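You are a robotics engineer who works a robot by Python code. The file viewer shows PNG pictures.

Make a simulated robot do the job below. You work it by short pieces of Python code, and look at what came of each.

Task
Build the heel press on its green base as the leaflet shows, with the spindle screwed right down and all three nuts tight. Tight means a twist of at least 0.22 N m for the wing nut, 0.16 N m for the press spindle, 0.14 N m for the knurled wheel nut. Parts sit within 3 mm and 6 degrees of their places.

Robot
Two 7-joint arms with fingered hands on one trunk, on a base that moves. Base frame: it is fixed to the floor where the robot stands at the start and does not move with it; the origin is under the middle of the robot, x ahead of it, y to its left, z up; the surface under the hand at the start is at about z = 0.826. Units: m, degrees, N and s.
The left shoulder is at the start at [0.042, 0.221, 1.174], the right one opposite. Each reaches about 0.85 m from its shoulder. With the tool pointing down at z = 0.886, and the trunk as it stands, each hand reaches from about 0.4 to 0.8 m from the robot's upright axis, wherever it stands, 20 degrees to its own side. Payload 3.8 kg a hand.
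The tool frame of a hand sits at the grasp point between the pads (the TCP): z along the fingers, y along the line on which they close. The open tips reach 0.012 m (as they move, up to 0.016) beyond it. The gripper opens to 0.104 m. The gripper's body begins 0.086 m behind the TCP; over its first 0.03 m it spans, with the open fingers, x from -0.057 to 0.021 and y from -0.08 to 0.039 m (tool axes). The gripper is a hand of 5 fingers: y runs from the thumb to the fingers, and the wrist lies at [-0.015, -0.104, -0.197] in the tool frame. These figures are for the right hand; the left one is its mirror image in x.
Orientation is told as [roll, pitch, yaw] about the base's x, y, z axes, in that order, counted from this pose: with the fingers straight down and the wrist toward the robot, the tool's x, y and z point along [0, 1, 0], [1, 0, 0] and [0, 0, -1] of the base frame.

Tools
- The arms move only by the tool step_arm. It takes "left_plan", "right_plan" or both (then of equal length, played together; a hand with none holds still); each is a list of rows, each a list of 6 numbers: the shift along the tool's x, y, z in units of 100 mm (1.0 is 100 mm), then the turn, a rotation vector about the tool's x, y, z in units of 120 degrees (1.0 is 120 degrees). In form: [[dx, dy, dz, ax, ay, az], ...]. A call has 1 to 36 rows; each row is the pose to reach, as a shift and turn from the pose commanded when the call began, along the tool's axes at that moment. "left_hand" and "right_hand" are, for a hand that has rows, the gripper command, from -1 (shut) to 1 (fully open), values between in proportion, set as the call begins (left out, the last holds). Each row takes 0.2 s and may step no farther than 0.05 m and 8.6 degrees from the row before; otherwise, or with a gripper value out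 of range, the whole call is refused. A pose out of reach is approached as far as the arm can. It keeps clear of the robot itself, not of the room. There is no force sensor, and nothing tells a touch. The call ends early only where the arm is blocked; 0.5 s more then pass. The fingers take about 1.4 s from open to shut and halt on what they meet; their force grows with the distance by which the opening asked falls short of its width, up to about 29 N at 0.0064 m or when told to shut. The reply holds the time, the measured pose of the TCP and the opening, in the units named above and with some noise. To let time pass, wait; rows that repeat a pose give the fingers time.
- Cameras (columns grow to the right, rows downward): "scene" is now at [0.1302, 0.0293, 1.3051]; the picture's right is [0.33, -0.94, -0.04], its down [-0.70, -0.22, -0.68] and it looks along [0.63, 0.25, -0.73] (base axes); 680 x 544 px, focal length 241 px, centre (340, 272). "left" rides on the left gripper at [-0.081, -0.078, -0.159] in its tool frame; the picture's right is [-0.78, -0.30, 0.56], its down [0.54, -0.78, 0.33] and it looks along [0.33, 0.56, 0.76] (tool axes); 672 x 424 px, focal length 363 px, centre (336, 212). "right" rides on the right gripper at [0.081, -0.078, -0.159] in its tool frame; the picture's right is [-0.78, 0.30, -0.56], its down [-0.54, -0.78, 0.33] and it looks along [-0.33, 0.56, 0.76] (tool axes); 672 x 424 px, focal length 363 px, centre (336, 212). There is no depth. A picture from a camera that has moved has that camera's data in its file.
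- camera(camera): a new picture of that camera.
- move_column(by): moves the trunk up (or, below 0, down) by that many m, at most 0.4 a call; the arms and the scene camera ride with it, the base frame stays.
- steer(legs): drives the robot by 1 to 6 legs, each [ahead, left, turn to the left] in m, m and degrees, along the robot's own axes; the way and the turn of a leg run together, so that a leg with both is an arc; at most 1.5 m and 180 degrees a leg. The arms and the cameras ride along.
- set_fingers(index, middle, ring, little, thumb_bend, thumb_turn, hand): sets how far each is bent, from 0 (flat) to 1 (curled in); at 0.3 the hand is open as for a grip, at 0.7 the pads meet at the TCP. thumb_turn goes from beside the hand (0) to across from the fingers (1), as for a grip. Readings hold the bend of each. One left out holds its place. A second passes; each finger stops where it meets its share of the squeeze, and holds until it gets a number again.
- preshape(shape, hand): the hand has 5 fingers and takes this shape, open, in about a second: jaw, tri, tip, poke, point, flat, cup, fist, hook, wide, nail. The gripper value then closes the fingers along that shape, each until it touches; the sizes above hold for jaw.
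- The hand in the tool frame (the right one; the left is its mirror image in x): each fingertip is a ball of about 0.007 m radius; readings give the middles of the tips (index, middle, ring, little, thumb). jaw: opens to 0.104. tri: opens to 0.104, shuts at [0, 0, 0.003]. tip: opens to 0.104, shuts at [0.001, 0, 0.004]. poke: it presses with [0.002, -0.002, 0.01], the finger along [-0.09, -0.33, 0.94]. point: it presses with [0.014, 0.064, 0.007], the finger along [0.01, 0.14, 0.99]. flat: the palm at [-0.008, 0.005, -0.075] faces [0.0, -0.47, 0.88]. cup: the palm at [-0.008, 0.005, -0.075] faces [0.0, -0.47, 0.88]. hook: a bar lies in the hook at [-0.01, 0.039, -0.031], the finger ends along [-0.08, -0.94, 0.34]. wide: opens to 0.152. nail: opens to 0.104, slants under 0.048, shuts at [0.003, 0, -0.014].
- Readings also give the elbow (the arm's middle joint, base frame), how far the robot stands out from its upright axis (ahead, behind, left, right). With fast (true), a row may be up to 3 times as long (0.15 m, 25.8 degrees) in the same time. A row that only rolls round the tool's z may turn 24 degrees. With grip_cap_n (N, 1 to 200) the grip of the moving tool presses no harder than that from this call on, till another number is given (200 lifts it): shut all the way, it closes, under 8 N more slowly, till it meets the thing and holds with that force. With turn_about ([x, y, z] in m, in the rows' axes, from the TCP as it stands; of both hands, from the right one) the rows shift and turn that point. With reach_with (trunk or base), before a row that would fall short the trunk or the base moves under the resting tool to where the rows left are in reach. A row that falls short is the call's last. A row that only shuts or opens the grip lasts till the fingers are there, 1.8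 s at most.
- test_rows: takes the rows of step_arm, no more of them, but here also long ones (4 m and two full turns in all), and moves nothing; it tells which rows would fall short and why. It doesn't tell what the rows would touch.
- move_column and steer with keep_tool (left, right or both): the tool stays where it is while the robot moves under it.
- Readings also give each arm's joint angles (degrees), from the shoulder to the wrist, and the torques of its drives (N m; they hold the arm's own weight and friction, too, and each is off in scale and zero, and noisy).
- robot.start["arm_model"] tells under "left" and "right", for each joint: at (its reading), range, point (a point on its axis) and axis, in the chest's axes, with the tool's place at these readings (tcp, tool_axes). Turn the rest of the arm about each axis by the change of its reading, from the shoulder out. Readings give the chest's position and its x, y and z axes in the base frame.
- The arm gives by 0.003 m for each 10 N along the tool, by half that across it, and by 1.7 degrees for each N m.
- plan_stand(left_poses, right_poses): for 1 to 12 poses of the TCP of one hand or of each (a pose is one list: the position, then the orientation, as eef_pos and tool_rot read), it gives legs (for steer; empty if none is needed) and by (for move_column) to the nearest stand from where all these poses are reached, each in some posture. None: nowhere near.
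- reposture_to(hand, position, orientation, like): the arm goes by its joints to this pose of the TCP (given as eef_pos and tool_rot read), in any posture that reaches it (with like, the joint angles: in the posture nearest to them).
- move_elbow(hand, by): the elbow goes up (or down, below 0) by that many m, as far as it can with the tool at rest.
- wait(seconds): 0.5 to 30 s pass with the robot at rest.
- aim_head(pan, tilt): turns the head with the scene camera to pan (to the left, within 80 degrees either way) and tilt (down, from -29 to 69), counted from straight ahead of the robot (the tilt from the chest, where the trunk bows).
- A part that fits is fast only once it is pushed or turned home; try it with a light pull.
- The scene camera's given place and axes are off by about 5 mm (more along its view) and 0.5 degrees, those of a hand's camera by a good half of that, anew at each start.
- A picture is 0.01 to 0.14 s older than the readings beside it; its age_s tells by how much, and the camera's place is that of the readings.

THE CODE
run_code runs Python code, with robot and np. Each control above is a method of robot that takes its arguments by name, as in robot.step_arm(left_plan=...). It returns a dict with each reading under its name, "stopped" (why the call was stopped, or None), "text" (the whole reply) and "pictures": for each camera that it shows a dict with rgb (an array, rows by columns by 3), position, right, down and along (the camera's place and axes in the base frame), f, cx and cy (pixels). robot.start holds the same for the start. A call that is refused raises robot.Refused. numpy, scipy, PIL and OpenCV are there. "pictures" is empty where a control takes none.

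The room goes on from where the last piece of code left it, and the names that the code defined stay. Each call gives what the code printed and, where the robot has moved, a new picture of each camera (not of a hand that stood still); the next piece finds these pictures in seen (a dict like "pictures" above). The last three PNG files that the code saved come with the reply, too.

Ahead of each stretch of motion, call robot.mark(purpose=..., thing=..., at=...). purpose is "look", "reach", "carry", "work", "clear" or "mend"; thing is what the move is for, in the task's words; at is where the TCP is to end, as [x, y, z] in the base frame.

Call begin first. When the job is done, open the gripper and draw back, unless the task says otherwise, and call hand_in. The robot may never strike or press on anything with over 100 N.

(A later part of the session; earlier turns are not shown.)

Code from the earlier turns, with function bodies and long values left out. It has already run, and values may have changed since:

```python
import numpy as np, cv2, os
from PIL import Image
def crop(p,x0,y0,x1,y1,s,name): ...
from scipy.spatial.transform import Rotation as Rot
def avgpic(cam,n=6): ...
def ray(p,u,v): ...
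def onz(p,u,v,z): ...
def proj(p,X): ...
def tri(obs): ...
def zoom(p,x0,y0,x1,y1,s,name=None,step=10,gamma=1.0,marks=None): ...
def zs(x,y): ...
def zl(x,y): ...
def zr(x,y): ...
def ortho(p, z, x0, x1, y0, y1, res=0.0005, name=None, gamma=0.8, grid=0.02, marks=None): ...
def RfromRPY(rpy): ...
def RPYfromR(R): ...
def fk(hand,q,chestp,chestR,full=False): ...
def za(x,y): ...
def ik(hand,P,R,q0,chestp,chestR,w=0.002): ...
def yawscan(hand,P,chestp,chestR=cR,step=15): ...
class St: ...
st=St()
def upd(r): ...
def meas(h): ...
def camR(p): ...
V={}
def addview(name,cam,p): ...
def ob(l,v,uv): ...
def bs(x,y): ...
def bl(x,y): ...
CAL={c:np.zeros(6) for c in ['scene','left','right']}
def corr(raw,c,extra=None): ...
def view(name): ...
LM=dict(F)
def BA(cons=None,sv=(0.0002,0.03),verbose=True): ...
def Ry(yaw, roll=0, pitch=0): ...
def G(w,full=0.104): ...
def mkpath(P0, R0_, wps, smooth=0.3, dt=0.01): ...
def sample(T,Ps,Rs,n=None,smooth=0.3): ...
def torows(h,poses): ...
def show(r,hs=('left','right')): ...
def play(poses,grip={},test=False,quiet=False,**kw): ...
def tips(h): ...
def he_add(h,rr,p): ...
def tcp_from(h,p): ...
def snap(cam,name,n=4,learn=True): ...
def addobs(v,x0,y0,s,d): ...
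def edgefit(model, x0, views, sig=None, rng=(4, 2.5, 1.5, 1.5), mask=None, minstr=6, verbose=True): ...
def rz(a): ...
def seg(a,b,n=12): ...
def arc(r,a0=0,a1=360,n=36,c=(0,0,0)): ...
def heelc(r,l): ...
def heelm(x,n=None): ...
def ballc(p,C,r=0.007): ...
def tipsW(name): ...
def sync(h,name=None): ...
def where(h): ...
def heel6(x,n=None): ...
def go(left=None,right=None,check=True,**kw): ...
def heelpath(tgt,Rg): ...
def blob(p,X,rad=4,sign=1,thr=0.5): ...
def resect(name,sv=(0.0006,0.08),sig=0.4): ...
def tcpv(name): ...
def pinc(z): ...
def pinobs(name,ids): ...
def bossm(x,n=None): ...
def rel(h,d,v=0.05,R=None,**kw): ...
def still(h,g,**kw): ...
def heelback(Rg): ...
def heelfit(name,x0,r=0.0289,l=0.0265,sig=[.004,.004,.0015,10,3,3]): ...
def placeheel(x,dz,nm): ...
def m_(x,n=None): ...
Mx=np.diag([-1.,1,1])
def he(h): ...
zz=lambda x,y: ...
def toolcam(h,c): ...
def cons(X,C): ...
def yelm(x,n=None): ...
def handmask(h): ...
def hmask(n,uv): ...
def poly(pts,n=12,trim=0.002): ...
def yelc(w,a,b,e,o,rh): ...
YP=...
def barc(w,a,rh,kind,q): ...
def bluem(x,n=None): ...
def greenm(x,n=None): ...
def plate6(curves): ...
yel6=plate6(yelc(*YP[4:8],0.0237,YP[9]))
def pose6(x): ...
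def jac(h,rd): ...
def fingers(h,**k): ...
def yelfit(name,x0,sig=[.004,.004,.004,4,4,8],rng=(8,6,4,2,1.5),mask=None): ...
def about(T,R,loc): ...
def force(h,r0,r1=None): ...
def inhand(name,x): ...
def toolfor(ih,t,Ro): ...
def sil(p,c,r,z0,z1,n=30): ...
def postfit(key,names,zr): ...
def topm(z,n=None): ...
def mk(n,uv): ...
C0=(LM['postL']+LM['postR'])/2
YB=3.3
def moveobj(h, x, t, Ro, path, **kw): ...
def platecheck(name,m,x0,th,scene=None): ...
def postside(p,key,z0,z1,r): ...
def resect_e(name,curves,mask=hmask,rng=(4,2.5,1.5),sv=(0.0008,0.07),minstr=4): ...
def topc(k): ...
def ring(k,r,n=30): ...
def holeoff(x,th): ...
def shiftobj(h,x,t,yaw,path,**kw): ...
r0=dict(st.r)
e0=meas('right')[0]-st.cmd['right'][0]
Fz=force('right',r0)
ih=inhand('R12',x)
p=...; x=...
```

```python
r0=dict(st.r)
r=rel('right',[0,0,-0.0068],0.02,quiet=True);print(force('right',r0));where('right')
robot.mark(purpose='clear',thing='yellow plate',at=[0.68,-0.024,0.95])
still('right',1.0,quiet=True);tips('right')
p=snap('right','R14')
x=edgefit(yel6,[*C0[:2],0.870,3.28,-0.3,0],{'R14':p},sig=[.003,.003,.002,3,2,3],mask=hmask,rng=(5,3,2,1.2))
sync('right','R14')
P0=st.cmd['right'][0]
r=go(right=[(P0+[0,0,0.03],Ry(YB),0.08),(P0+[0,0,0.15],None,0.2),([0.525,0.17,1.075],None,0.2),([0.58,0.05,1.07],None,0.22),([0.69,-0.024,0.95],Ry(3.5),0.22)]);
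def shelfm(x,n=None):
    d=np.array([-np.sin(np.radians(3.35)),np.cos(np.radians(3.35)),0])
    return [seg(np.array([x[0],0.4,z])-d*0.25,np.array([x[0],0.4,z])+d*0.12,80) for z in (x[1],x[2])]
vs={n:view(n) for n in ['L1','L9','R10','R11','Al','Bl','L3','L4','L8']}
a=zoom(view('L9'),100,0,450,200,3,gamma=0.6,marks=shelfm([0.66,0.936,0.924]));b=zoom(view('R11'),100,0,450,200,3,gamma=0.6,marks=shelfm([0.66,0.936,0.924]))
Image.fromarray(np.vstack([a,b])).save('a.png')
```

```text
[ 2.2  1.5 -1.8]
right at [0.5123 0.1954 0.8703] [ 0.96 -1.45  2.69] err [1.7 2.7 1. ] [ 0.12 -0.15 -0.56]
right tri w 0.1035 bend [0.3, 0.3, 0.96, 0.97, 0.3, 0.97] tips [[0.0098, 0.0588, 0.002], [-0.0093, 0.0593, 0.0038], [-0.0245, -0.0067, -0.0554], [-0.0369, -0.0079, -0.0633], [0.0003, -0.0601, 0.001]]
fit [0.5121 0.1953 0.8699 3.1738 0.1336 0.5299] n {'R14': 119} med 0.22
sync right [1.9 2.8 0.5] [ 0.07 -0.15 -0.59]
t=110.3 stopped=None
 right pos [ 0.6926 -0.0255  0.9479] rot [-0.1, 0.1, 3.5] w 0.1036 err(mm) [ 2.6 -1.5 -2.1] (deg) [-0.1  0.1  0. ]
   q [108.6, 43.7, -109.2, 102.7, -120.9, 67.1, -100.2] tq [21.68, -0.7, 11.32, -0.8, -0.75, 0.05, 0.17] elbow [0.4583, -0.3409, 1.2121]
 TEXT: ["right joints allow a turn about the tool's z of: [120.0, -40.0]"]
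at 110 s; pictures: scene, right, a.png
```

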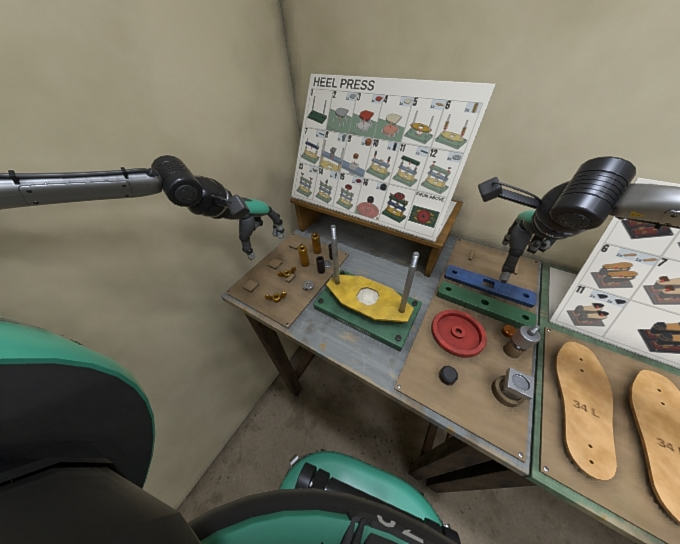

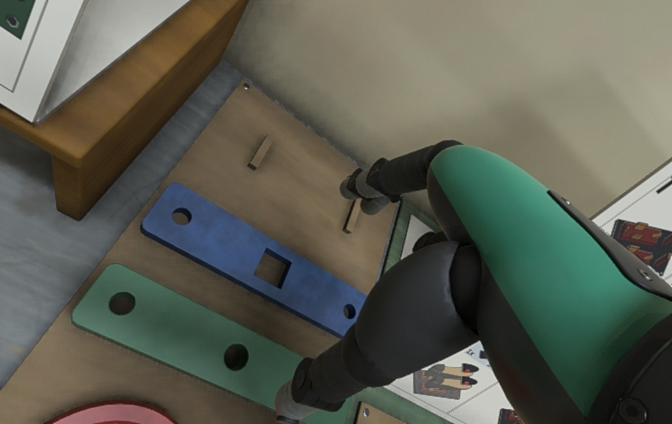

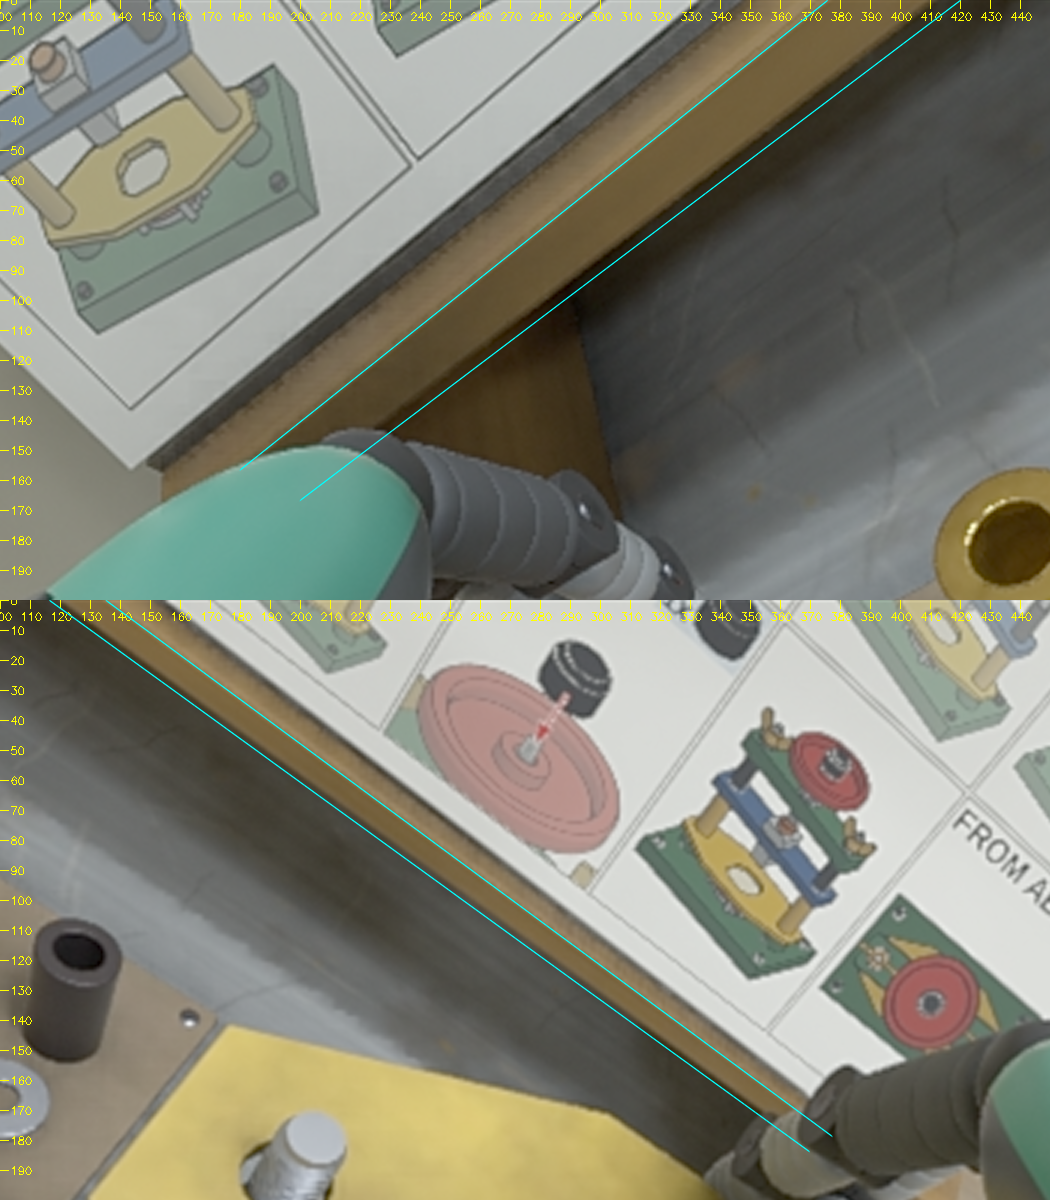

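```python
sync('left')
b2=LM['brass2'].copy()
robot.mark(purpose='reach',thing='brass sleeve',at=[b2[0],b2[1],0.876])
r=go(left=[([0.525,0.42,0.925],Ry(YB),0.15),([b2[0]-0.001,b2[1],0.905],None,0.08)],gl=G(0.042));tips('left')
p=snap('left','L20');sync('left','L20')
def axisR(x): return Rot.from_euler('xy',[x[3],x[4]],degrees=True).as_matrix()
def cylcurves(p,t,R,ro,ri,L,top=True,zr=None):
    c=R.T@(p['position']-t);Lh=np.linalg.norm(c[:2]);az=np.degrees(np.arctan2(c[1],c[0]));h=np.degrees(np.arccos(min(0.99,ro/Lh)))
    out=[]
    if top:
        out.append(arc(ro,az+h,az+360-h,n=24))
        if ri: out.append(arc(ri,n=30))
    for s_ in (1,-1):
        a=np.radians(az+s_*h);q=[ro*np.cos(a),ro*np.sin(a)];z0,z1=zr or (-0.002,-L+0.002);out.append(seg([*q,z0],[*q,z1],30))
    out.append(arc(ro,az-h,az+h,n=24,c=(0,0,-L)))
    return [q@R.T+t for q in out]
def cylm(vs,ro,ri,L,**k): return lambda x,n: cylcurves(vs[n],x[:3],axisR(x),ro,ri,L,**k)
vs={n:view(n) for n in ['L1','L2','R11']}
for k,L in [('brass2',0.06),('brass1',0.06),('black1',0.046),('black2',0.046)]:
    vs={n:view(n) for n in ['L1','Bl','R10']}
    edgefit(lambda x,n:cylcurves(vs[n],x[:3],np.eye(3),x[3],x[4],x[5]),[*LM[k],0.0115,0.0066,L],vs,sig=[.002,.002,.002,.002,.002,.003],rng=(3,2,1.2))
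vs={'L20':p};m=cylm(vs,0.012,0.0067,0.06)
x=edgefit(m,[*b2,0,0],vs,sig=[.003,.003,.0008,.2,.2],rng=(4,2.5,1.5))
zoom(p,260,160,480,400,4,'a.png',gamma=0.7,marks=m(x,'L20')+[ballc(p,c) for c in tipsW('L20')[[0,1,4]]]);print(tipsW('L20')[[0,1,4]])
```

```text
sync left [-1.7 -0.3 -1.4] [ 0.24 -0.08  0.08]
t=111.9 stopped=None
 left pos [0.5465 0.4094 0.907 ] rot [-0.1, 0.0, 3.5] w 0.0417 err(mm) [ 2.  -1.2  2. ] (deg) [-0.1 -0.   0.2]
   q [-39.9, 124.1, 22.7, 105.5, 78.9, -24.7, 41.9] tq [13.02, 5.43, 7.36, -2.88, -0.16, 0.48, 0.14] elbow [0.1632, 0.4674, 1.2704]
 TEXT: ["left joints allow a turn about the tool's z of: [0.0, -110.0]"]
left tri w 0.0417 bend [0.54, 0.54, 0.95, 0.96, 0.55, 1.0] tips [[-0.0082, 0.0281, 0.0039], [0.0077, 0.0281, 0.0042], [0.0252, -0.0065, -0.0541], [0.0368, -0.008, -0.0626], [0.0003, -0.0279, 0.0031]]
sync left [ 1.1 -1.2 -0.7] [-0.03 -0.07  0.29]
fit [0.5455 0.411  0.886  0.0118 0.0064 0.0599] n {'L1': 137, 'Bl': 136, 'R10': 67} med 0.19
fit [0.6054 0.4145 0.8861 0.0119 0.0063 0.0596] n {'L1': 130, 'Bl': 136, 'R10': 137} med 0.17
fit [0.6086 0.3595 0.8723 0.0107 0.0064 0.0458] n {'L1': 136, 'Bl': 138, 'R10': 138} med 0.18
fit [0.5487 0.3559 0.8723 0.0109 0.0065 0.0456] n {'L1': 136, 'Bl': 132, 'R10': 133} med 0.17
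fit [ 0.545   0.412   0.8837 -0.054   0.0383] n {'L20': 138} med 0.14
[[0.57420774 0.40290132 0.90047061]
 [0.5732125  0.41876995 0.90016057]
 [0.51778438 0.40787842 0.90119418]]
at 112 s; pictures: scene, left, a.png
```

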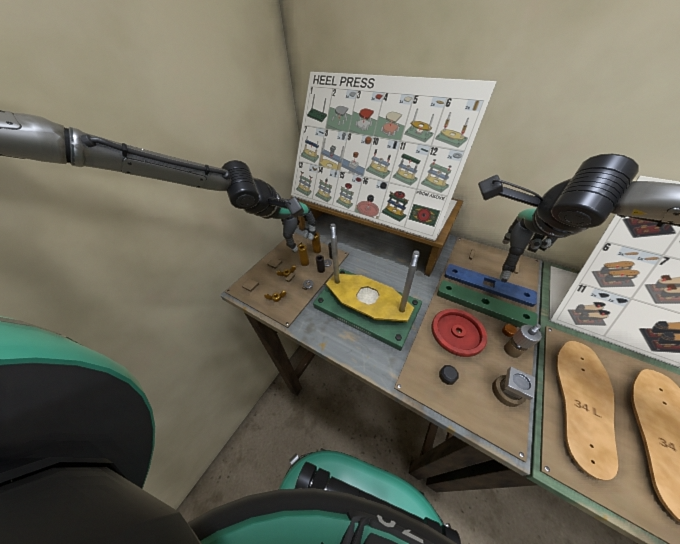

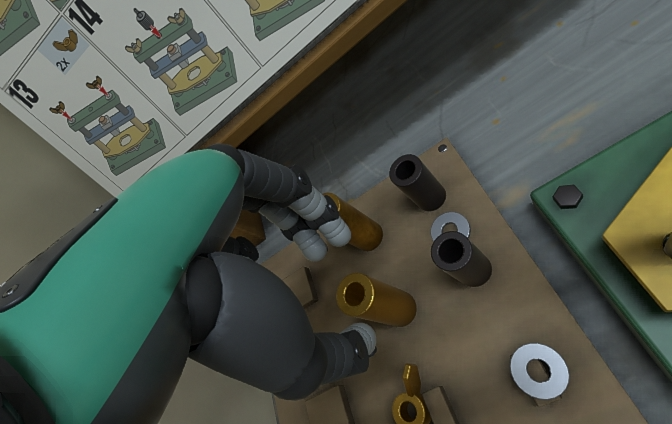

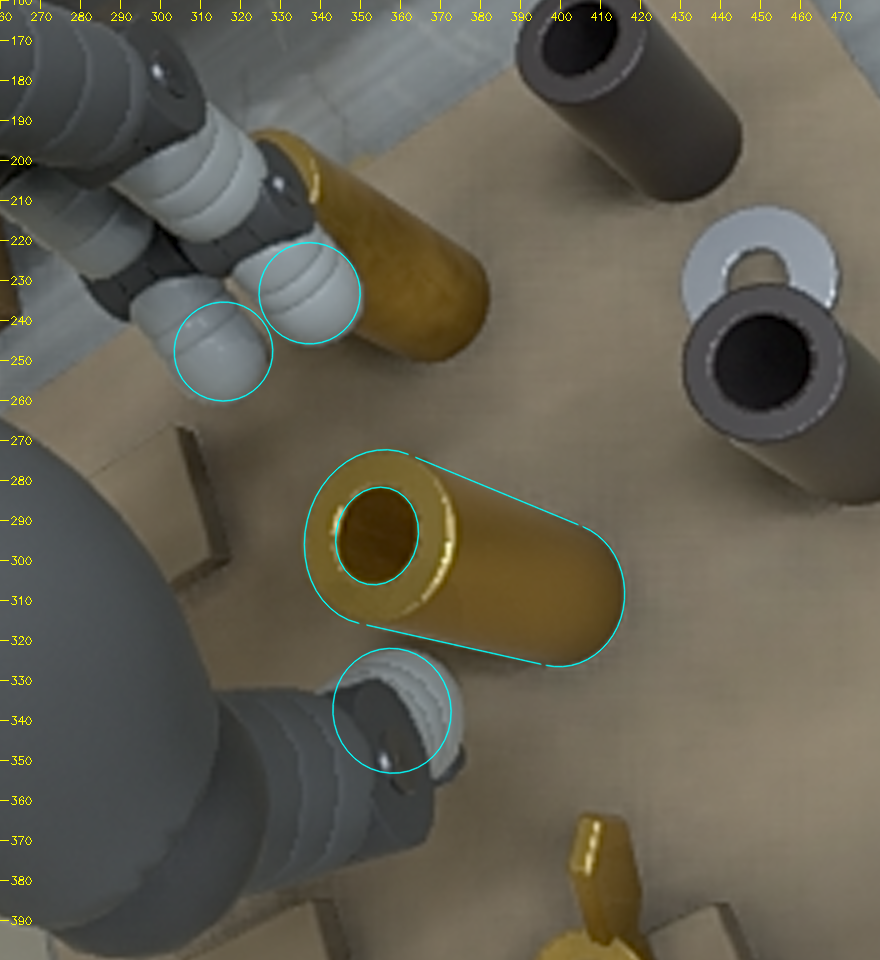

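```python
LM['brass2']=np.array([0.5455,0.411,0.886]);LM['brass1']=np.array([0.6054,0.4145,0.8861]);LM['black1']=np.array([0.6086,0.3595,0.8723]);LM['black2']=np.array([0.5487,0.3559,0.8723])
DIM={'brass':(0.0118,0.0064,0.0599),'black':(0.0108,0.0064,0.0457)}
def cylst(p,k): return cylcurves(p,LM[k],np.eye(3),*DIM[k[:5]])
r=upd(robot.move_elbow(hand='left',by=-0.17));show(r,['left'])
def lmask(n,uv):
    u,v=uv[:,0],uv[:,1]
    if V[n]['cam']=='scene': return np.ones(len(u),bool)
    if V[n]['cam']=='right': u=671-u;v=v+5
    T=V[n]['tips'].copy()
    if V[n]['cam']=='right': T=T@Mx
    cam=toolcam('left',CAL['left']);tp=proj(cam,T[[0,1,4]])
    m=np.zeros((424,672),np.uint8)
    cv2.fillPoly(m,[np.array([(0,290),(115,195),(200,143),(240,143),(250,200),(262,262),(305,305),(318,345),(315,424),(0,424)],np.int32)],1)
    for t in tp[:2]:
        cv2.line(m,(int(t[0]),int(t[1])),(292,182),1,30);cv2.line(m,(292,182),(235,170),1,42);cv2.line(m,(int(t[0]),int(t[1])),(255,215),1,30)
    cv2.line(m,(int(tp[2][0])-2,int(tp[2][1])+2),(300,360),1,44)
    return m[np.clip(v.astype(int),0,423),np.clip(u.astype(int),0,671)]==0
def syncv(h,name):
    P,R=tcpv(name);print('syncv',h,np.round((P-st.cmd[h][0])*1000,1),np.round(P,4),np.round(RPYfromR(R),2));st.cmd[h]=(P,R)
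p=snap('left','L21');p=resect_e('L21',sum([cylst(p,k) for k in ['brass2','black1','black2']],[])+[ring('washer1',0.013)],mask=lmask);syncv('left','L21')
gp=np.array([LM['brass2'][0]+0.0003,LM['brass2'][1],0.875])
r0=dict(st.r)
r=go(left=[(gp+[0,0,0.022],Ry(YB),0.03),(gp,None,0.05)],quiet=True);print(force('left',r0))
still('left',-1,grip_cap_n=10,quiet=True);tips('left')
p=snap('left','L22');p=resect_e('L22',sum([cylst(p,k) for k in ['black1','black2']],[])+[ring('washer1',0.013)],mask=lmask)
vs={'L22':p};m=cylm(vs,*DIM['brass'])
x=edgefit(m,[*LM['brass2'],0,0],vs,sig=[.003,.003,.0008,4,4],rng=(5,3,1.5),mask=lmask)
zoom(p,260,160,480,400,4,'a.png',gamma=0.7,marks=m(x,'L22')+[ballc(p,c) for c in tipsW('L22')[[0,1,4]]]);print(tcpv('L22')[0])
```

```text
t=113.3 stopped=None
 left pos [0.546  0.41   0.9064] rot [0.0, 0.0, 3.5] w 0.0417 err(mm) [0.4 0.7 2.1] (deg) [ 0.   0.1 -0.1]
   q [-67.3, 110.0, 59.2, 105.2, 70.7, -40.5, 34.0] tq [12.59, 2.1, 8.51, -0.47, -0.19, 0.61, 0.17] elbow [0.1328, 0.4904, 1.1983]
 TEXT: ['left hand out of reach, approached as far as the arm can: row 1']
resect L21 [-0.45 -0.87 -0.47] [0.   0.05 0.06]
syncv left [0.4 0.2 1. ] [0.5461 0.4095 0.9053] [ 0.06 -0.05  3.51]
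[-0.1 -0.4 -0.1]
left tri w 0.0155 bend [0.64, 0.64, 0.96, 0.97, 0.63, 1.0] tips [[-0.009, 0.0154, 0.0042], [0.0093, 0.0148, 0.0038], [0.0253, -0.0067, -0.0555], [0.0354, -0.0076, -0.0631], [-0.0003, -0.0172, 0.0025]]
resect L22 [ 0.22 -0.71 -0.69] [-0.   -0.   -0.04]
fit [ 0.545   0.4101  0.8874  0.1847 -0.1409] n {'L22': 69} med 0.15
[0.54646176 0.41194578 0.87376498]
at 116 s; pictures: scene, left, a.png
```

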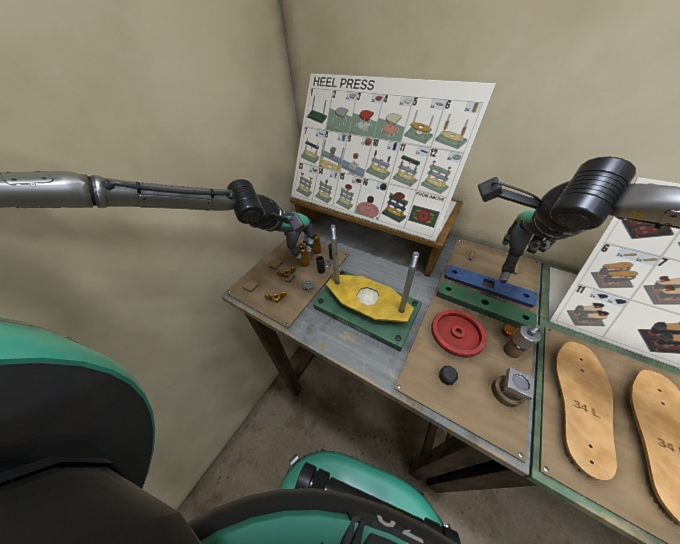

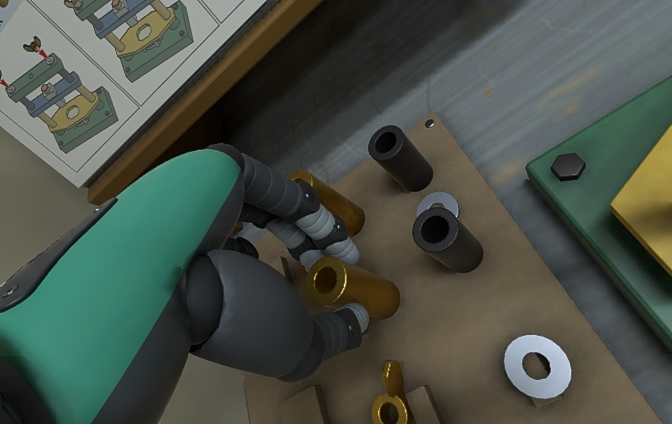

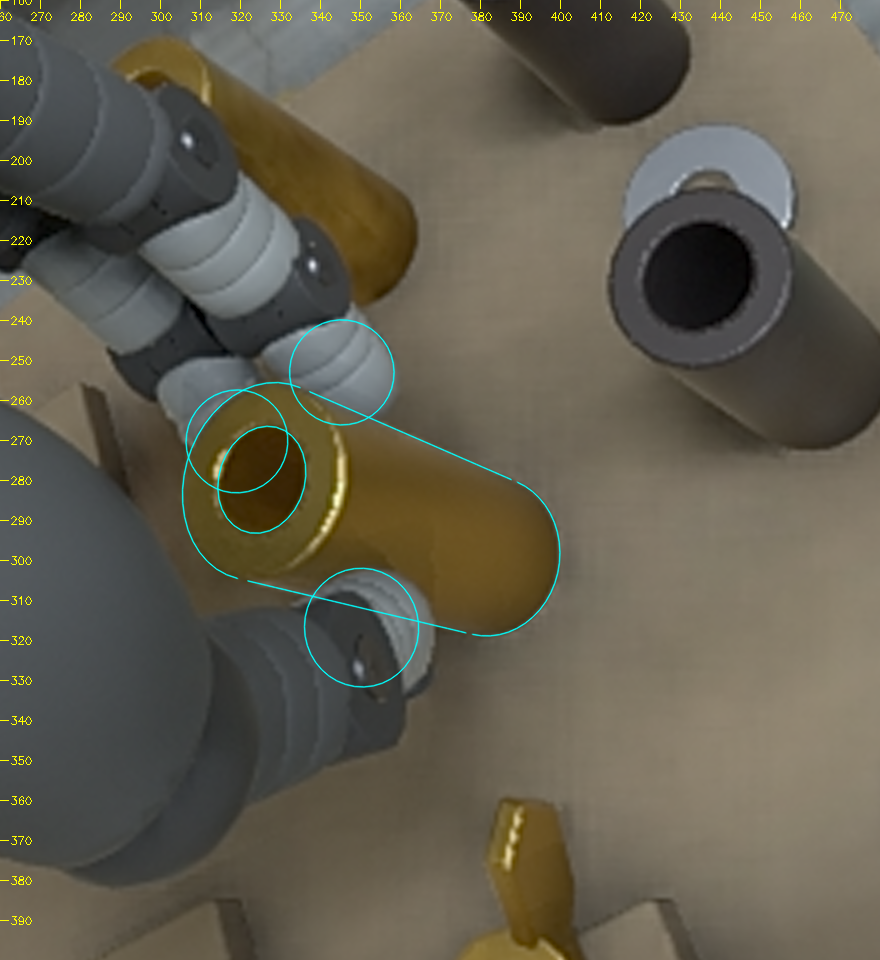

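```python
Pt,Rt=tcpv('L22');ihc=Rt.T@(x[:3]-Pt);print(ihc)
def tilt(R,a,h='left'):
    # lean the top of the hand to its little-finger side, about the tool's y
    return R@Rot.from_euler('y',-a if h=='left' else a,degrees=True).as_matrix()
Rt_=tilt(Ry(YB),35);print('top of hand direction',np.round(-Rt_[:,2],2))
P0=st.cmd['left'][0]
def sleevepath(k,mid=None):
    T=LM[k]
    w=[(P0+[0,0,0.065],None,0.24),mid or ([0.50,0.38,1.06],Ry(YB),0.24),([0.505,0.30,1.10],Ry(YB),0.24),([T[0],T[1],1.09],Ry(YB),0.24),([T[0],T[1],1.0],Ry(YB),0.24),([T[0],T[1],0.97],Rt_,0.24),([T[0],T[1],0.918],Rt_,0.24)]
    return w
for k in ['postL','postR']:
    go(left=sleevepath(k),test=True)
    go(left=sleevepath(k,([0.44,0.37,1.04],Ry(YB),0.24)),test=True)
cp=np.array(st.r['chest position']);cR2=np.array(st.r['chest axes']).T
qlow={'left':np.array([30,50,-30,110,40,-80,30.]),'right':np.array([110,10,-100,95,-110,85,-75.])}
def yawscan2(hand,P,cp,y0,step=10,tl=0):
    q0,e,a=ik(hand,np.array(P),Ry(y0),qlow[hand],cp,cR2);out={y0:(e,a,q0)};lim=[y0,y0]
    if e>0.001: return None
    for j,sg in enumerate([-1,1]):
        q=q0
        for y in range(step,200,step):
            q2,e,a=ik(hand,np.array(P),Ry(y0+sg*y),q,cp,cR2)
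            if e>0.001 or a>0.5 or np.abs(q2-q).max()>35: break
            q=q2;lim[j]=y0+sg*y;out[y0+sg*y]=(e,a,q)
    return lim
for dz in [0,0.1,0.2]:
    print(dz,[ (n,yawscan2(h,P,cp+[0,0,dz],y0)) for n,h,P,y0 in [('L@L','left',[0.509,0.273,1.035],-40),('L@R','left',[0.518,0.114,1.035],-40),('L@C','left',[0.513,0.194,1.06],-40),('R@C','right',[0.513,0.194,1.06],50),('R@R','right',[0.518,0.114,1.035],50),('R@blue','right',[0.727,-0.024,0.838],0)]])
```

```text
[-0.00177053 -0.00154592 -0.01361235]
top of hand direction [-0.03  0.57  0.82]
every row is in reach
left fingertips at the last pose, as now bent (base frame): [[0.523, 0.266, 0.92], [0.523, 0.281, 0.91], [0.498, 0.327, 0.95], [0.496, 0.34, 0.949], [0.491, 0.272, 0.916]]
every row is in reach
left fingertips at the last pose, as now bent (base frame): [[0.523, 0.266, 0.92], [0.523, 0.281, 0.91], [0.498, 0.327, 0.95], [0.496, 0.34, 0.949], [0.491, 0.272, 0.916]]
every row is in reach
left fingertips at the last pose, as now bent (base frame): [[0.532, 0.106, 0.921], [0.531, 0.121, 0.911], [0.507, 0.167, 0.95], [0.505, 0.18, 0.95], [0.5, 0.113, 0.917]]
every row is in reach
left fingertips at the last pose, as now bent (base frame): [[0.532, 0.106, 0.921], [0.531, 0.121, 0.911], [0.507, 0.167, 0.95], [0.505, 0.18, 0.95], [0.5, 0.113, 0.917]]
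0 [('L@L', [-190, 140]), ('L@R', [-210, 140]), ('L@C', [-200, 140]), ('R@C', [-60, 80]), ('R@R', [-140, 70]), ('R@blue', [-90, 40])]
0.1 [('L@L', [-200, 140]), ('L@R', [-220, 130]), ('L@C', [-210, 130]), ('R@C', [-70, 80]), ('R@R', [-140, 80]), ('R@blue', [-70, 40])]
0.2 [('L@L', [-200, 100]), ('L@R', [-220, 70]), ('L@C', [-210, 80]), ('R@C', [-70, 80]), ('R@R', [-140, 80]), ('R@blue', [-40, 30])]
at 116 s; pictures: scene
```

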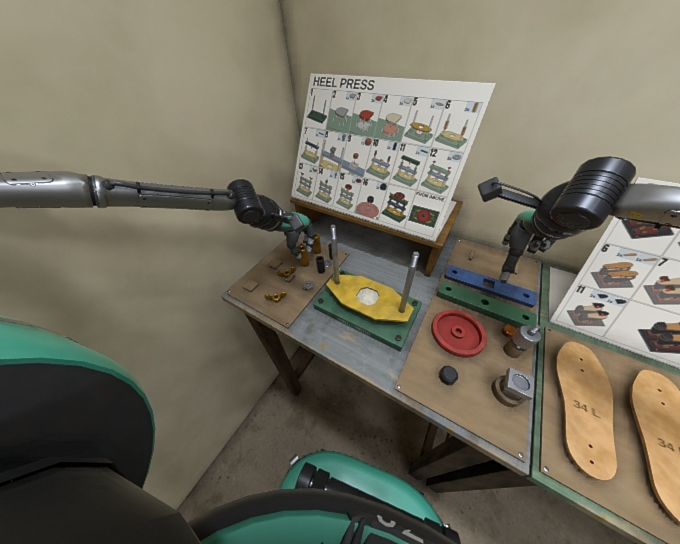

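```python
def hoverpose(k,ihc,L,gap=0.005,R=None):
    R=Ry(YB) if R is None else R
    return LM[k]+[0,0,gap+L]-R@ihc
Pg=hoverpose('postL',ihc,0.0599)
robot.mark(purpose='carry',thing='brass sleeve',at=[Pg[0],Pg[1],0.918])
r=go(left=[(P0+[0,0,0.02],None,0.06),(P0+[-0.005,0,0.07],None,0.15),([0.515,0.37,1.06],Ry(YB),0.2),([0.511,0.32,1.10],Ry(YB),0.18),(Pg+[0,0,0.016],None,0.12),(Pg,None,0.04)]);tips('left')
p=snap('left','L23');s=snap('scene','S7',6)
Pt,Rt=tcpv('L23');vs={'L23':p};m=cylm(vs,*DIM['brass'])
x=edgefit(m,[*(Pt+Rt@ihc),0,0],vs,sig=[.003,.003,.001,4,4],rng=(5,3,1.5),mask=lmask)
def postcurves(p,k,z0=0.93,z1=0.995,thread=True):
    return sil(p,LM[k],0.006,z0,z1)+(sil(p,LM[k],0.0048,1.003,1.027,15) if thread else [])
a=zoom(p,280,200,600,424,4,'a.png',gamma=0.7,marks=m(x,'L23')+postcurves(p,'postL',0.875)+[topc('postL'),topc('postR')])
zoom(s,305,170,375,260,9,'b.png',gamma=0.7,marks=cylcurves(s,x[:3],axisR(x),*DIM['brass'])+[topc('postL')])
```

```text
t=119.6 stopped=None
 left pos [0.5103 0.2764 1.0828] rot [-0.1, 0.0, 3.1] w 0.0135 err(mm) [0.1 1.2 1. ] (deg) [-0.1 -0.  -0.2]
   q [-26.7, 121.2, 46.9, 122.9, 88.9, -56.8, 49.9] tq [10.99, 5.14, 8.37, -4.08, -0.59, 0.65, 0.04] elbow [0.1268, 0.464, 1.3049]
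 TEXT: ["left joints allow a turn about the tool's z of: [150.0, -90.0]"]
left tri w 0.0135 bend [0.64, 0.65, 1.0, 1.0, 0.64, 1.0] tips [[-0.0087, 0.0138, 0.0049], [0.0091, 0.0136, 0.0025], [0.0246, -0.0034, -0.0662], [0.0372, -0.0063, -0.0701], [-0.0003, -0.0172, 0.0025]]
fit [0.5087 0.2726 1.096  2.7896 0.6919] n {'L23': 77} med 0.25
at 120 s; pictures: scene, left, a.png, b.png
```

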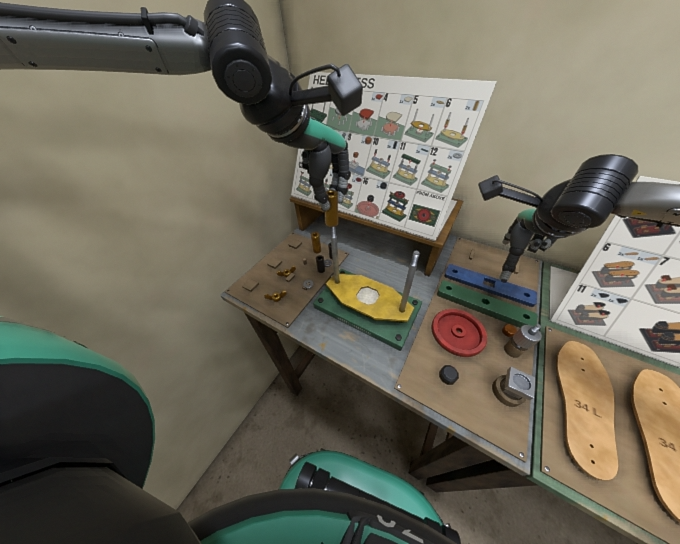

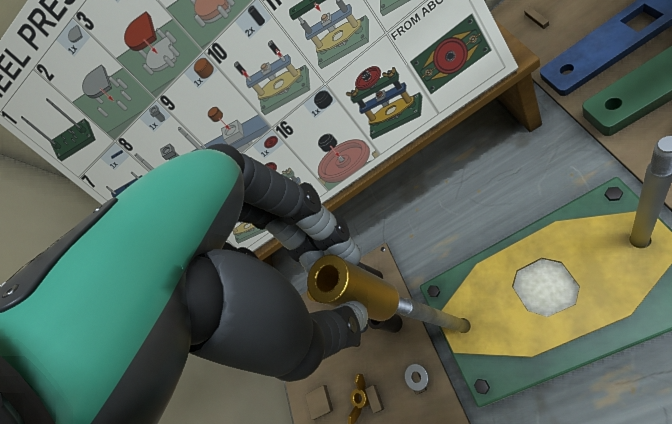

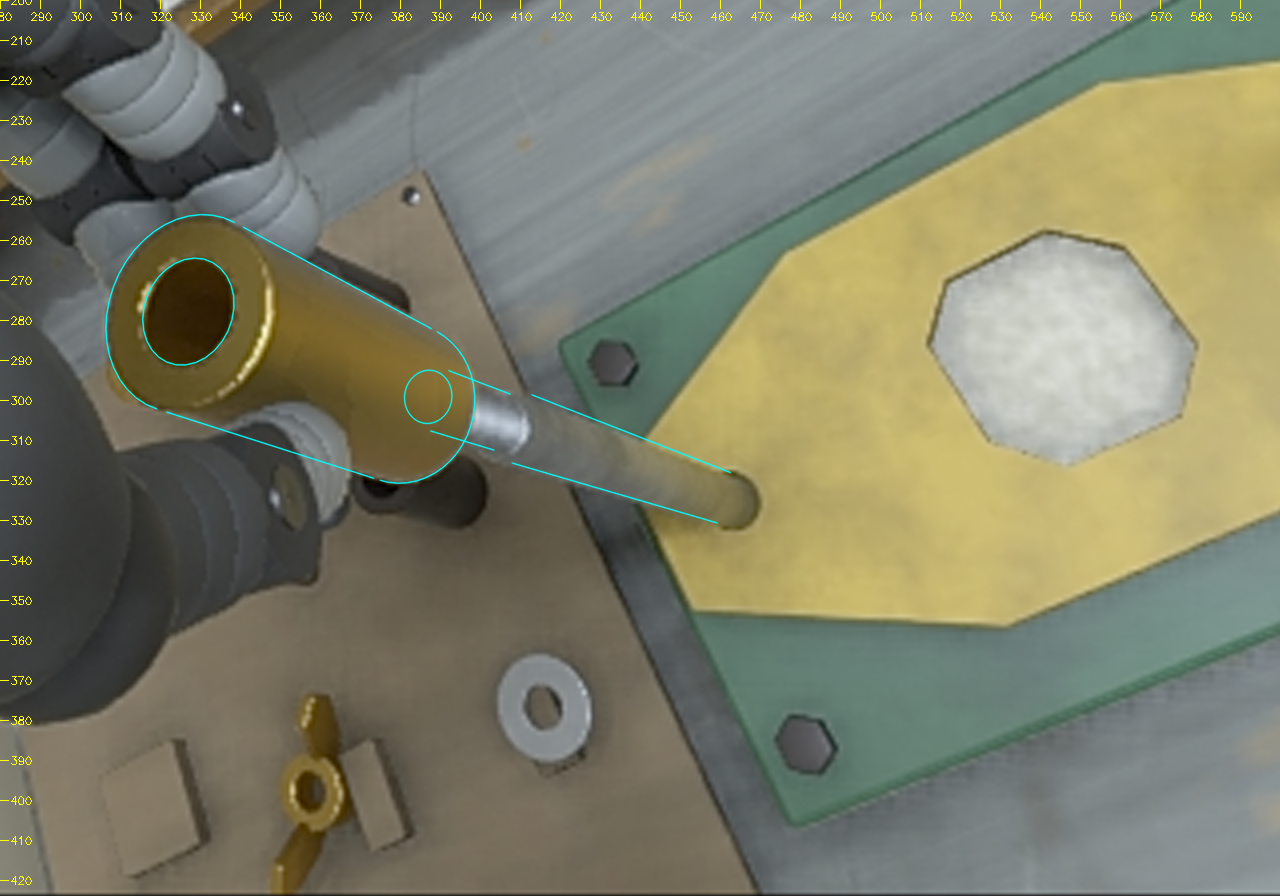

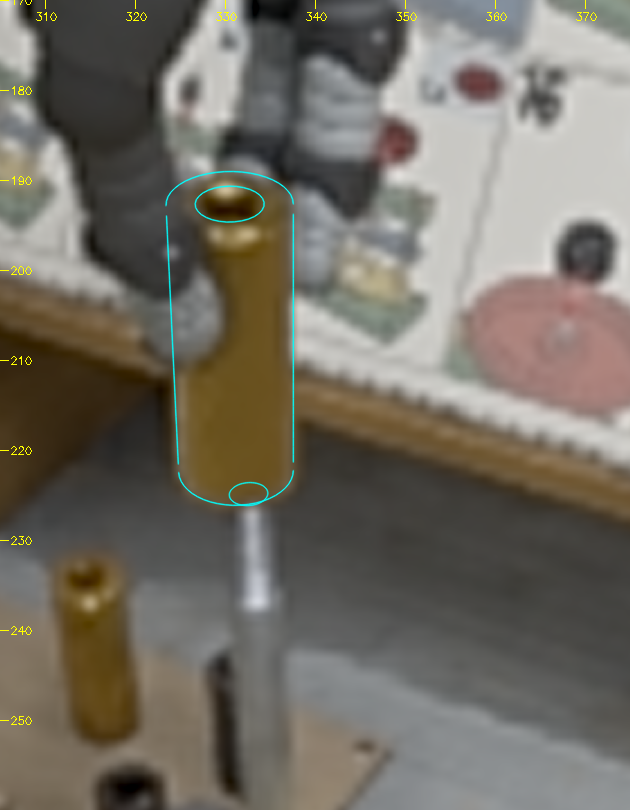

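```python
def hexes(p,ks): return [arc(0.0062,c=LM[k],n=12) for k in ks]
def resect_blobs(name,ks,sv=(0.0008,0.07)):
    V[name]['d']=np.zeros(6);p=view(name)
    for k in ks:
        dep=(LM[k]-p['position'])@p['along'];ob(k,name,blob(p,LM[k],int(np.ceil(0.0085*p['f']/dep))+1,-1,0.3))
    return resect(name,sv=sv)
yel0=[c@rz(3.28).T+[*C0[:2],0.870] for c in yelc(*YP[4:8],0.0242,YP[9])]
p=resect_e('L23',postcurves(p,'postL',0.875,0.995,False)*2+postcurves(p,'postR',0.875,0.995,False)+[topc('postR')]+[ring('washer1',0.013)],mask=lmask)
s=resect_e('S7',postcurves(s,'postL',0.88,0.995,False)+postcurves(s,'postR',0.88,0.995,False)+yel0[:8],mask=lmask,rng=(2,1.5,1))
def scmask(n,uv):
    return lmask(n,uv)
vs={'L23':p,'S7':s};m=cylm(vs,*DIM['brass'])
x=edgefit(m,x,vs,sig=[.003,.003,.002,4,4],rng=(3,2,1.2),mask=lmask)
def cyloff(x,L,k):
    b=x[:3]+axisR(x)@[0,0,-L];print('bottom-post',np.round((b-LM[k])*1000,1),'tilt',np.round(x[3:5],1));return b
b=cyloff(x,0.0599,'postL')
a=zoom(p,290,230,480,350,5,gamma=0.7,marks=m(x,'L23')+postcurves(p,'postL',0.875))
c=zoom(s,310,180,360,255,8,gamma=0.7,marks=m(x,'S7')+postcurves(s,'postL',0.875))
Image.fromarray(np.hstack([a,c])).save('a.png')
```

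```text
resect L23 [-0.04 -1.    0.72] [-0.08  0.04  0.05]
resect S7 [ 0.58 -0.46  1.31] [-0.02 -0.03  0.01]
fit [0.5102 0.2732 1.0945 2.4626 1.007 ] n {'L23': 77, 'S7': 132} med 0.27
bottom-post [0.3 2.4 4.1] tilt [2.5 1. ]
at 120 s; pictures: a.png
```

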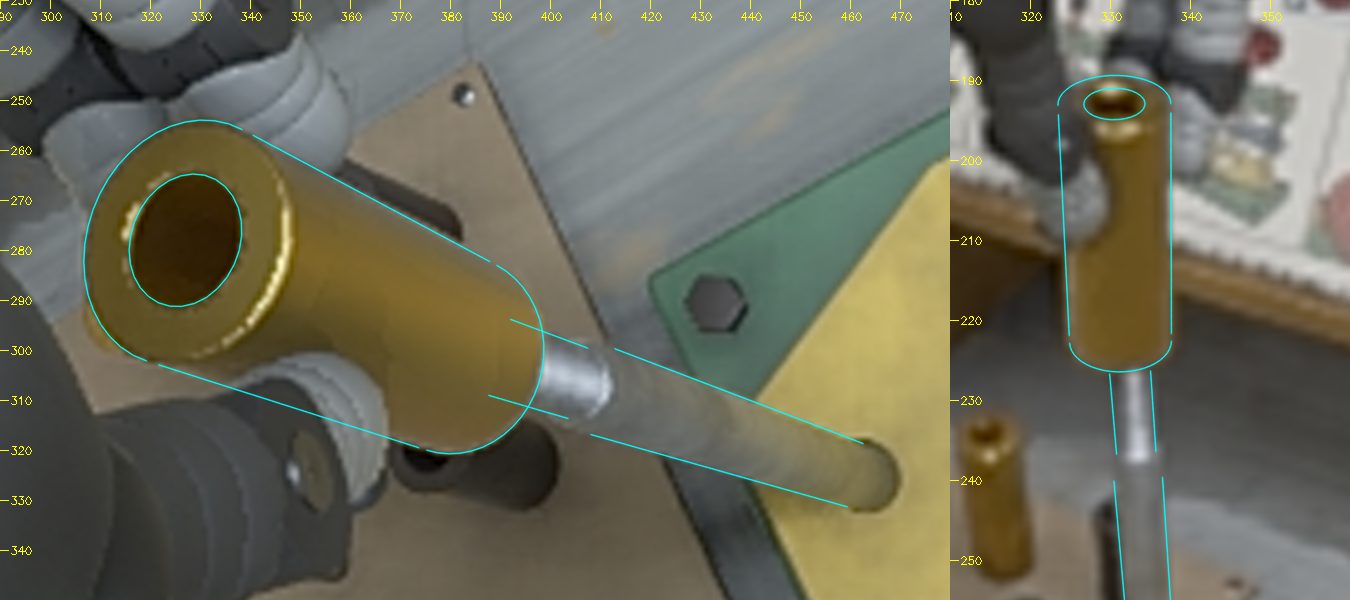

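```python
def movecyl(h,x,L,k,path,**kw):
    Rcur=axisR(x);b=x[:3]+Rcur@[0,0,-L];P0,Rc0=st.cmd[h];dR=Rcur.T
    Pt=st.Ptrue[h]
    return go(**{h:[(LM[k]+[0,0,dz]+dR@(Pt-b)+(P0-Pt),dR@Rc0,v,10) for dz,v in path]},**kw)
st.Ptrue={'left':tcpv('L23')[0]}
r0=dict(st.r)
r=movecyl('left',x,0.0599,'postL',[(0.003,0.01),(-0.02,0.025)]);Fz=force('left',r0);print(Fz);tips('left')
p=snap('left','L24');p=resect_e('L24',postcurves(p,'postL',0.875,0.985,False)*2+postcurves(p,'postR',0.875,0.995,False)+[ring('washer1',0.013)],mask=lmask)
vs={'L24':p};m=cylm(vs,*DIM['brass'])
x=edgefit(m,[*LM['postL'][:2],1.0706,0,0],vs,sig=[.002,.002,.002,4,4],rng=(4,2,1.2),mask=lmask);cyloff(x,0.0599,'postL')
zoom(p,290,230,480,350,5,'a.png',gamma=0.7,marks=m(x,'L24')+postcurves(p,'postL',0.875))
```

```text
t=121.5 stopped=None
 left pos [0.5076 0.2781 1.0566] rot [-2.8, -1.0, 3.0] w 0.0154 err(mm) [-1.5  3.3 -1.1] (deg) [-0.3 -0.2 -0.3]
   q [-28.2, 118.1, 44.4, 125.3, 84.8, -53.0, 52.0] tq [10.9, 5.27, 7.74, -3.4, -0.49, 0.64, 0.14] elbow [0.1239, 0.4729, 1.2865]
 TEXT: ["left joints allow a turn about the tool's z of: [160.0, -100.0]"]
[-0.   0.9  1. ]
left tri w 0.0154 bend [0.64, 0.65, 1.0, 1.0, 0.63, 1.0] tips [[-0.0085, 0.0138, 0.0035], [0.0092, 0.0124, 0.0028], [0.0246, -0.0034, -0.0662], [0.0372, -0.0063, -0.0701], [-0.001, -0.0172, 0.003]]
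resect L24 [ 0.6  -1.69  0.28] [ 0.01  0.05 -0.09]
fit [ 0.5065  0.2741  1.0718 -1.7    -0.08  ] n {'L24': 71} med 0.17
bottom-post [ -2.2  -1.1 -18.6] tilt [-1.7 -0.1]
at 122 s; pictures: scene, left, a.png
```

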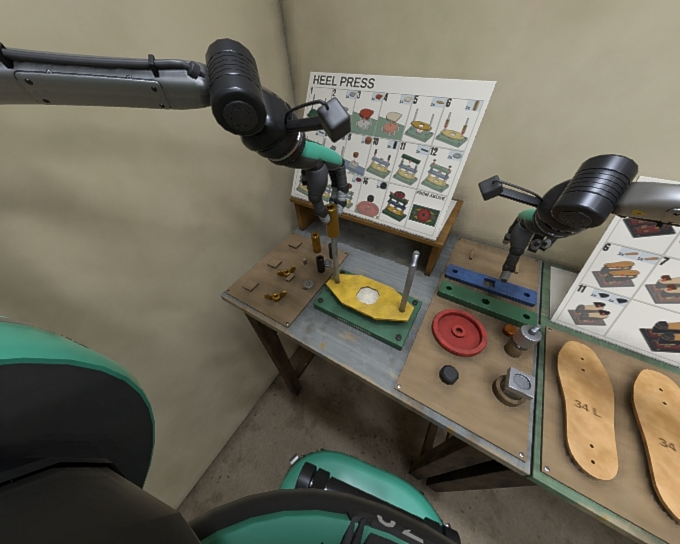

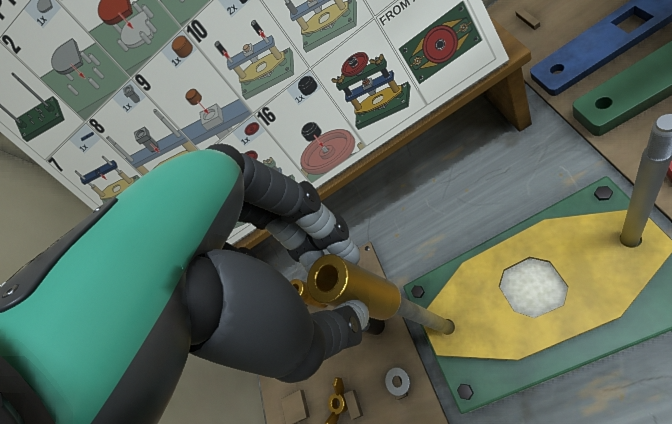

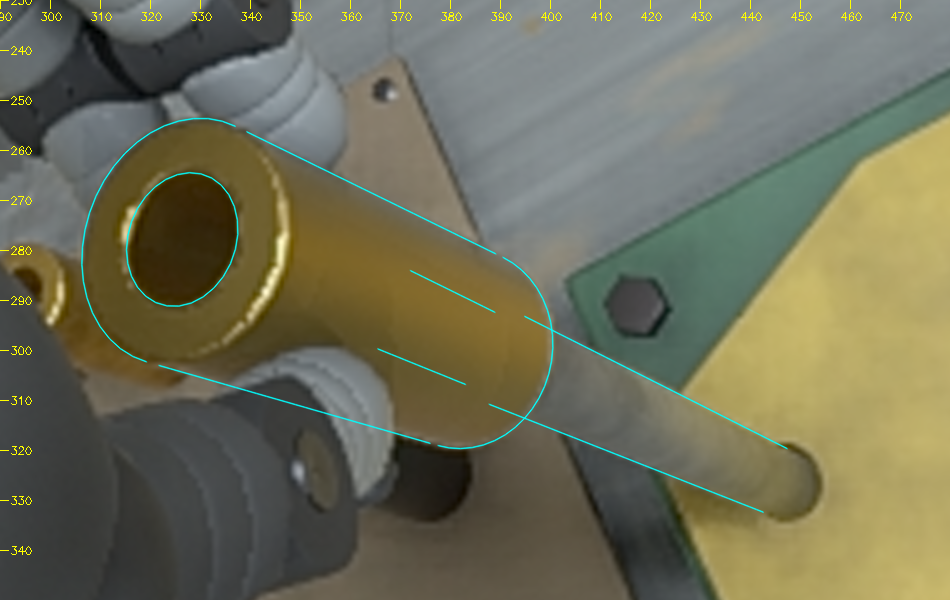

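```python
def slidesleeve(k,name,piv,zend,amax=35,dxy=(0,0)):
    Pt,Rt=tcpv(name);P0,Rc0=st.cmd['left'];e=P0-Pt
    R0_=Ry(YB);wp=[]
    for z,a,v in [(1.035,0,0.03),(1.016,0,0.04),(0.995,amax/2,0.05),(0.973,amax,0.05),(zend+0.008,amax,0.07),(zend,amax,0.025)]:
        if z<zend: continue
        R=tilt(R0_,a);wp.append((np.array([*(LM[k][:2]+dxy),z])-R@piv+e,R,v,30))
    return wp
piv=np.array([-0.001,-0.0015,0.0035])
Pt,Rt=tcpv('L24');print(Pt+Rt@piv-LM['postL'])
r0=dict(st.r)
wp=slidesleeve('postL','L24',piv,0.9135)
r=go(left=wp[:2],quiet=True,grip_cap_n=6);Fz=force('left',r0);print(Fz);tips('left')
if Fz[2]<6:
    r=go(left=wp[2:]);tips('left');where('left')
p=snap('left','L25');s=snap('scene','S8',4)
vs={'L25':p};m=cylm(vs,*DIM['brass'])
zoom(p,200,100,560,424,2.8,'a.png',gamma=0.7,marks=m(np.array([*LM['postL'][:2],0.93,0,0]),'L25')+[topc('postL')])
zoom(s,270,170,400,310,6,'b.png',gamma=0.7)
```

```text
[-0.0022526   0.00186842  0.02341781]
[-0.6 -0.2 -2.4]
left tri w 0.0153 bend [0.65, 0.65, 1.0, 1.0, 0.63, 1.0] tips [[-0.0085, 0.0138, 0.0035], [0.0088, 0.0142, 0.0039], [0.0246, -0.0034, -0.0662], [0.0372, -0.0063, -0.0701], [0.0006, -0.0186, 0.0028]]
t=126.6 stopped=None
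 left pos [0.5109 0.2766 0.9163] rot [-35.1, -0.1, 3.4] w 0.0157 err(mm) [-0.4  2.   0.2] (deg) [-0.1 -0.1  0.1]
   q [-52.1, 109.4, 35.9, 114.9, 113.9, -16.6, 19.6] tq [10.92, 5.17, 9.17, -0.05, 0.33, 1.05, 0.17] elbow [0.1187, 0.4924, 1.2159]
 TEXT: ["left joints allow a turn about the tool's z of: [0.0, 0.0]"]
left tri w 0.0157 bend [0.65, 0.66, 1.0, 1.0, 0.63, 1.0] tips [[-0.0085, 0.0138, 0.0035], [0.0092, 0.0133, 0.0025], [0.0246, -0.0034, -0.0662], [0.0372, -0.0063, -0.0701], [-0.0015, -0.0182, 0.0031]]
left at [0.5113 0.2763 0.9161] [-35.06  -0.11   3.41] err [0.  1.7 0. ] [-0.06 -0.12  0.11]
at 127 s; pictures: scene, left, a.png, b.png
```

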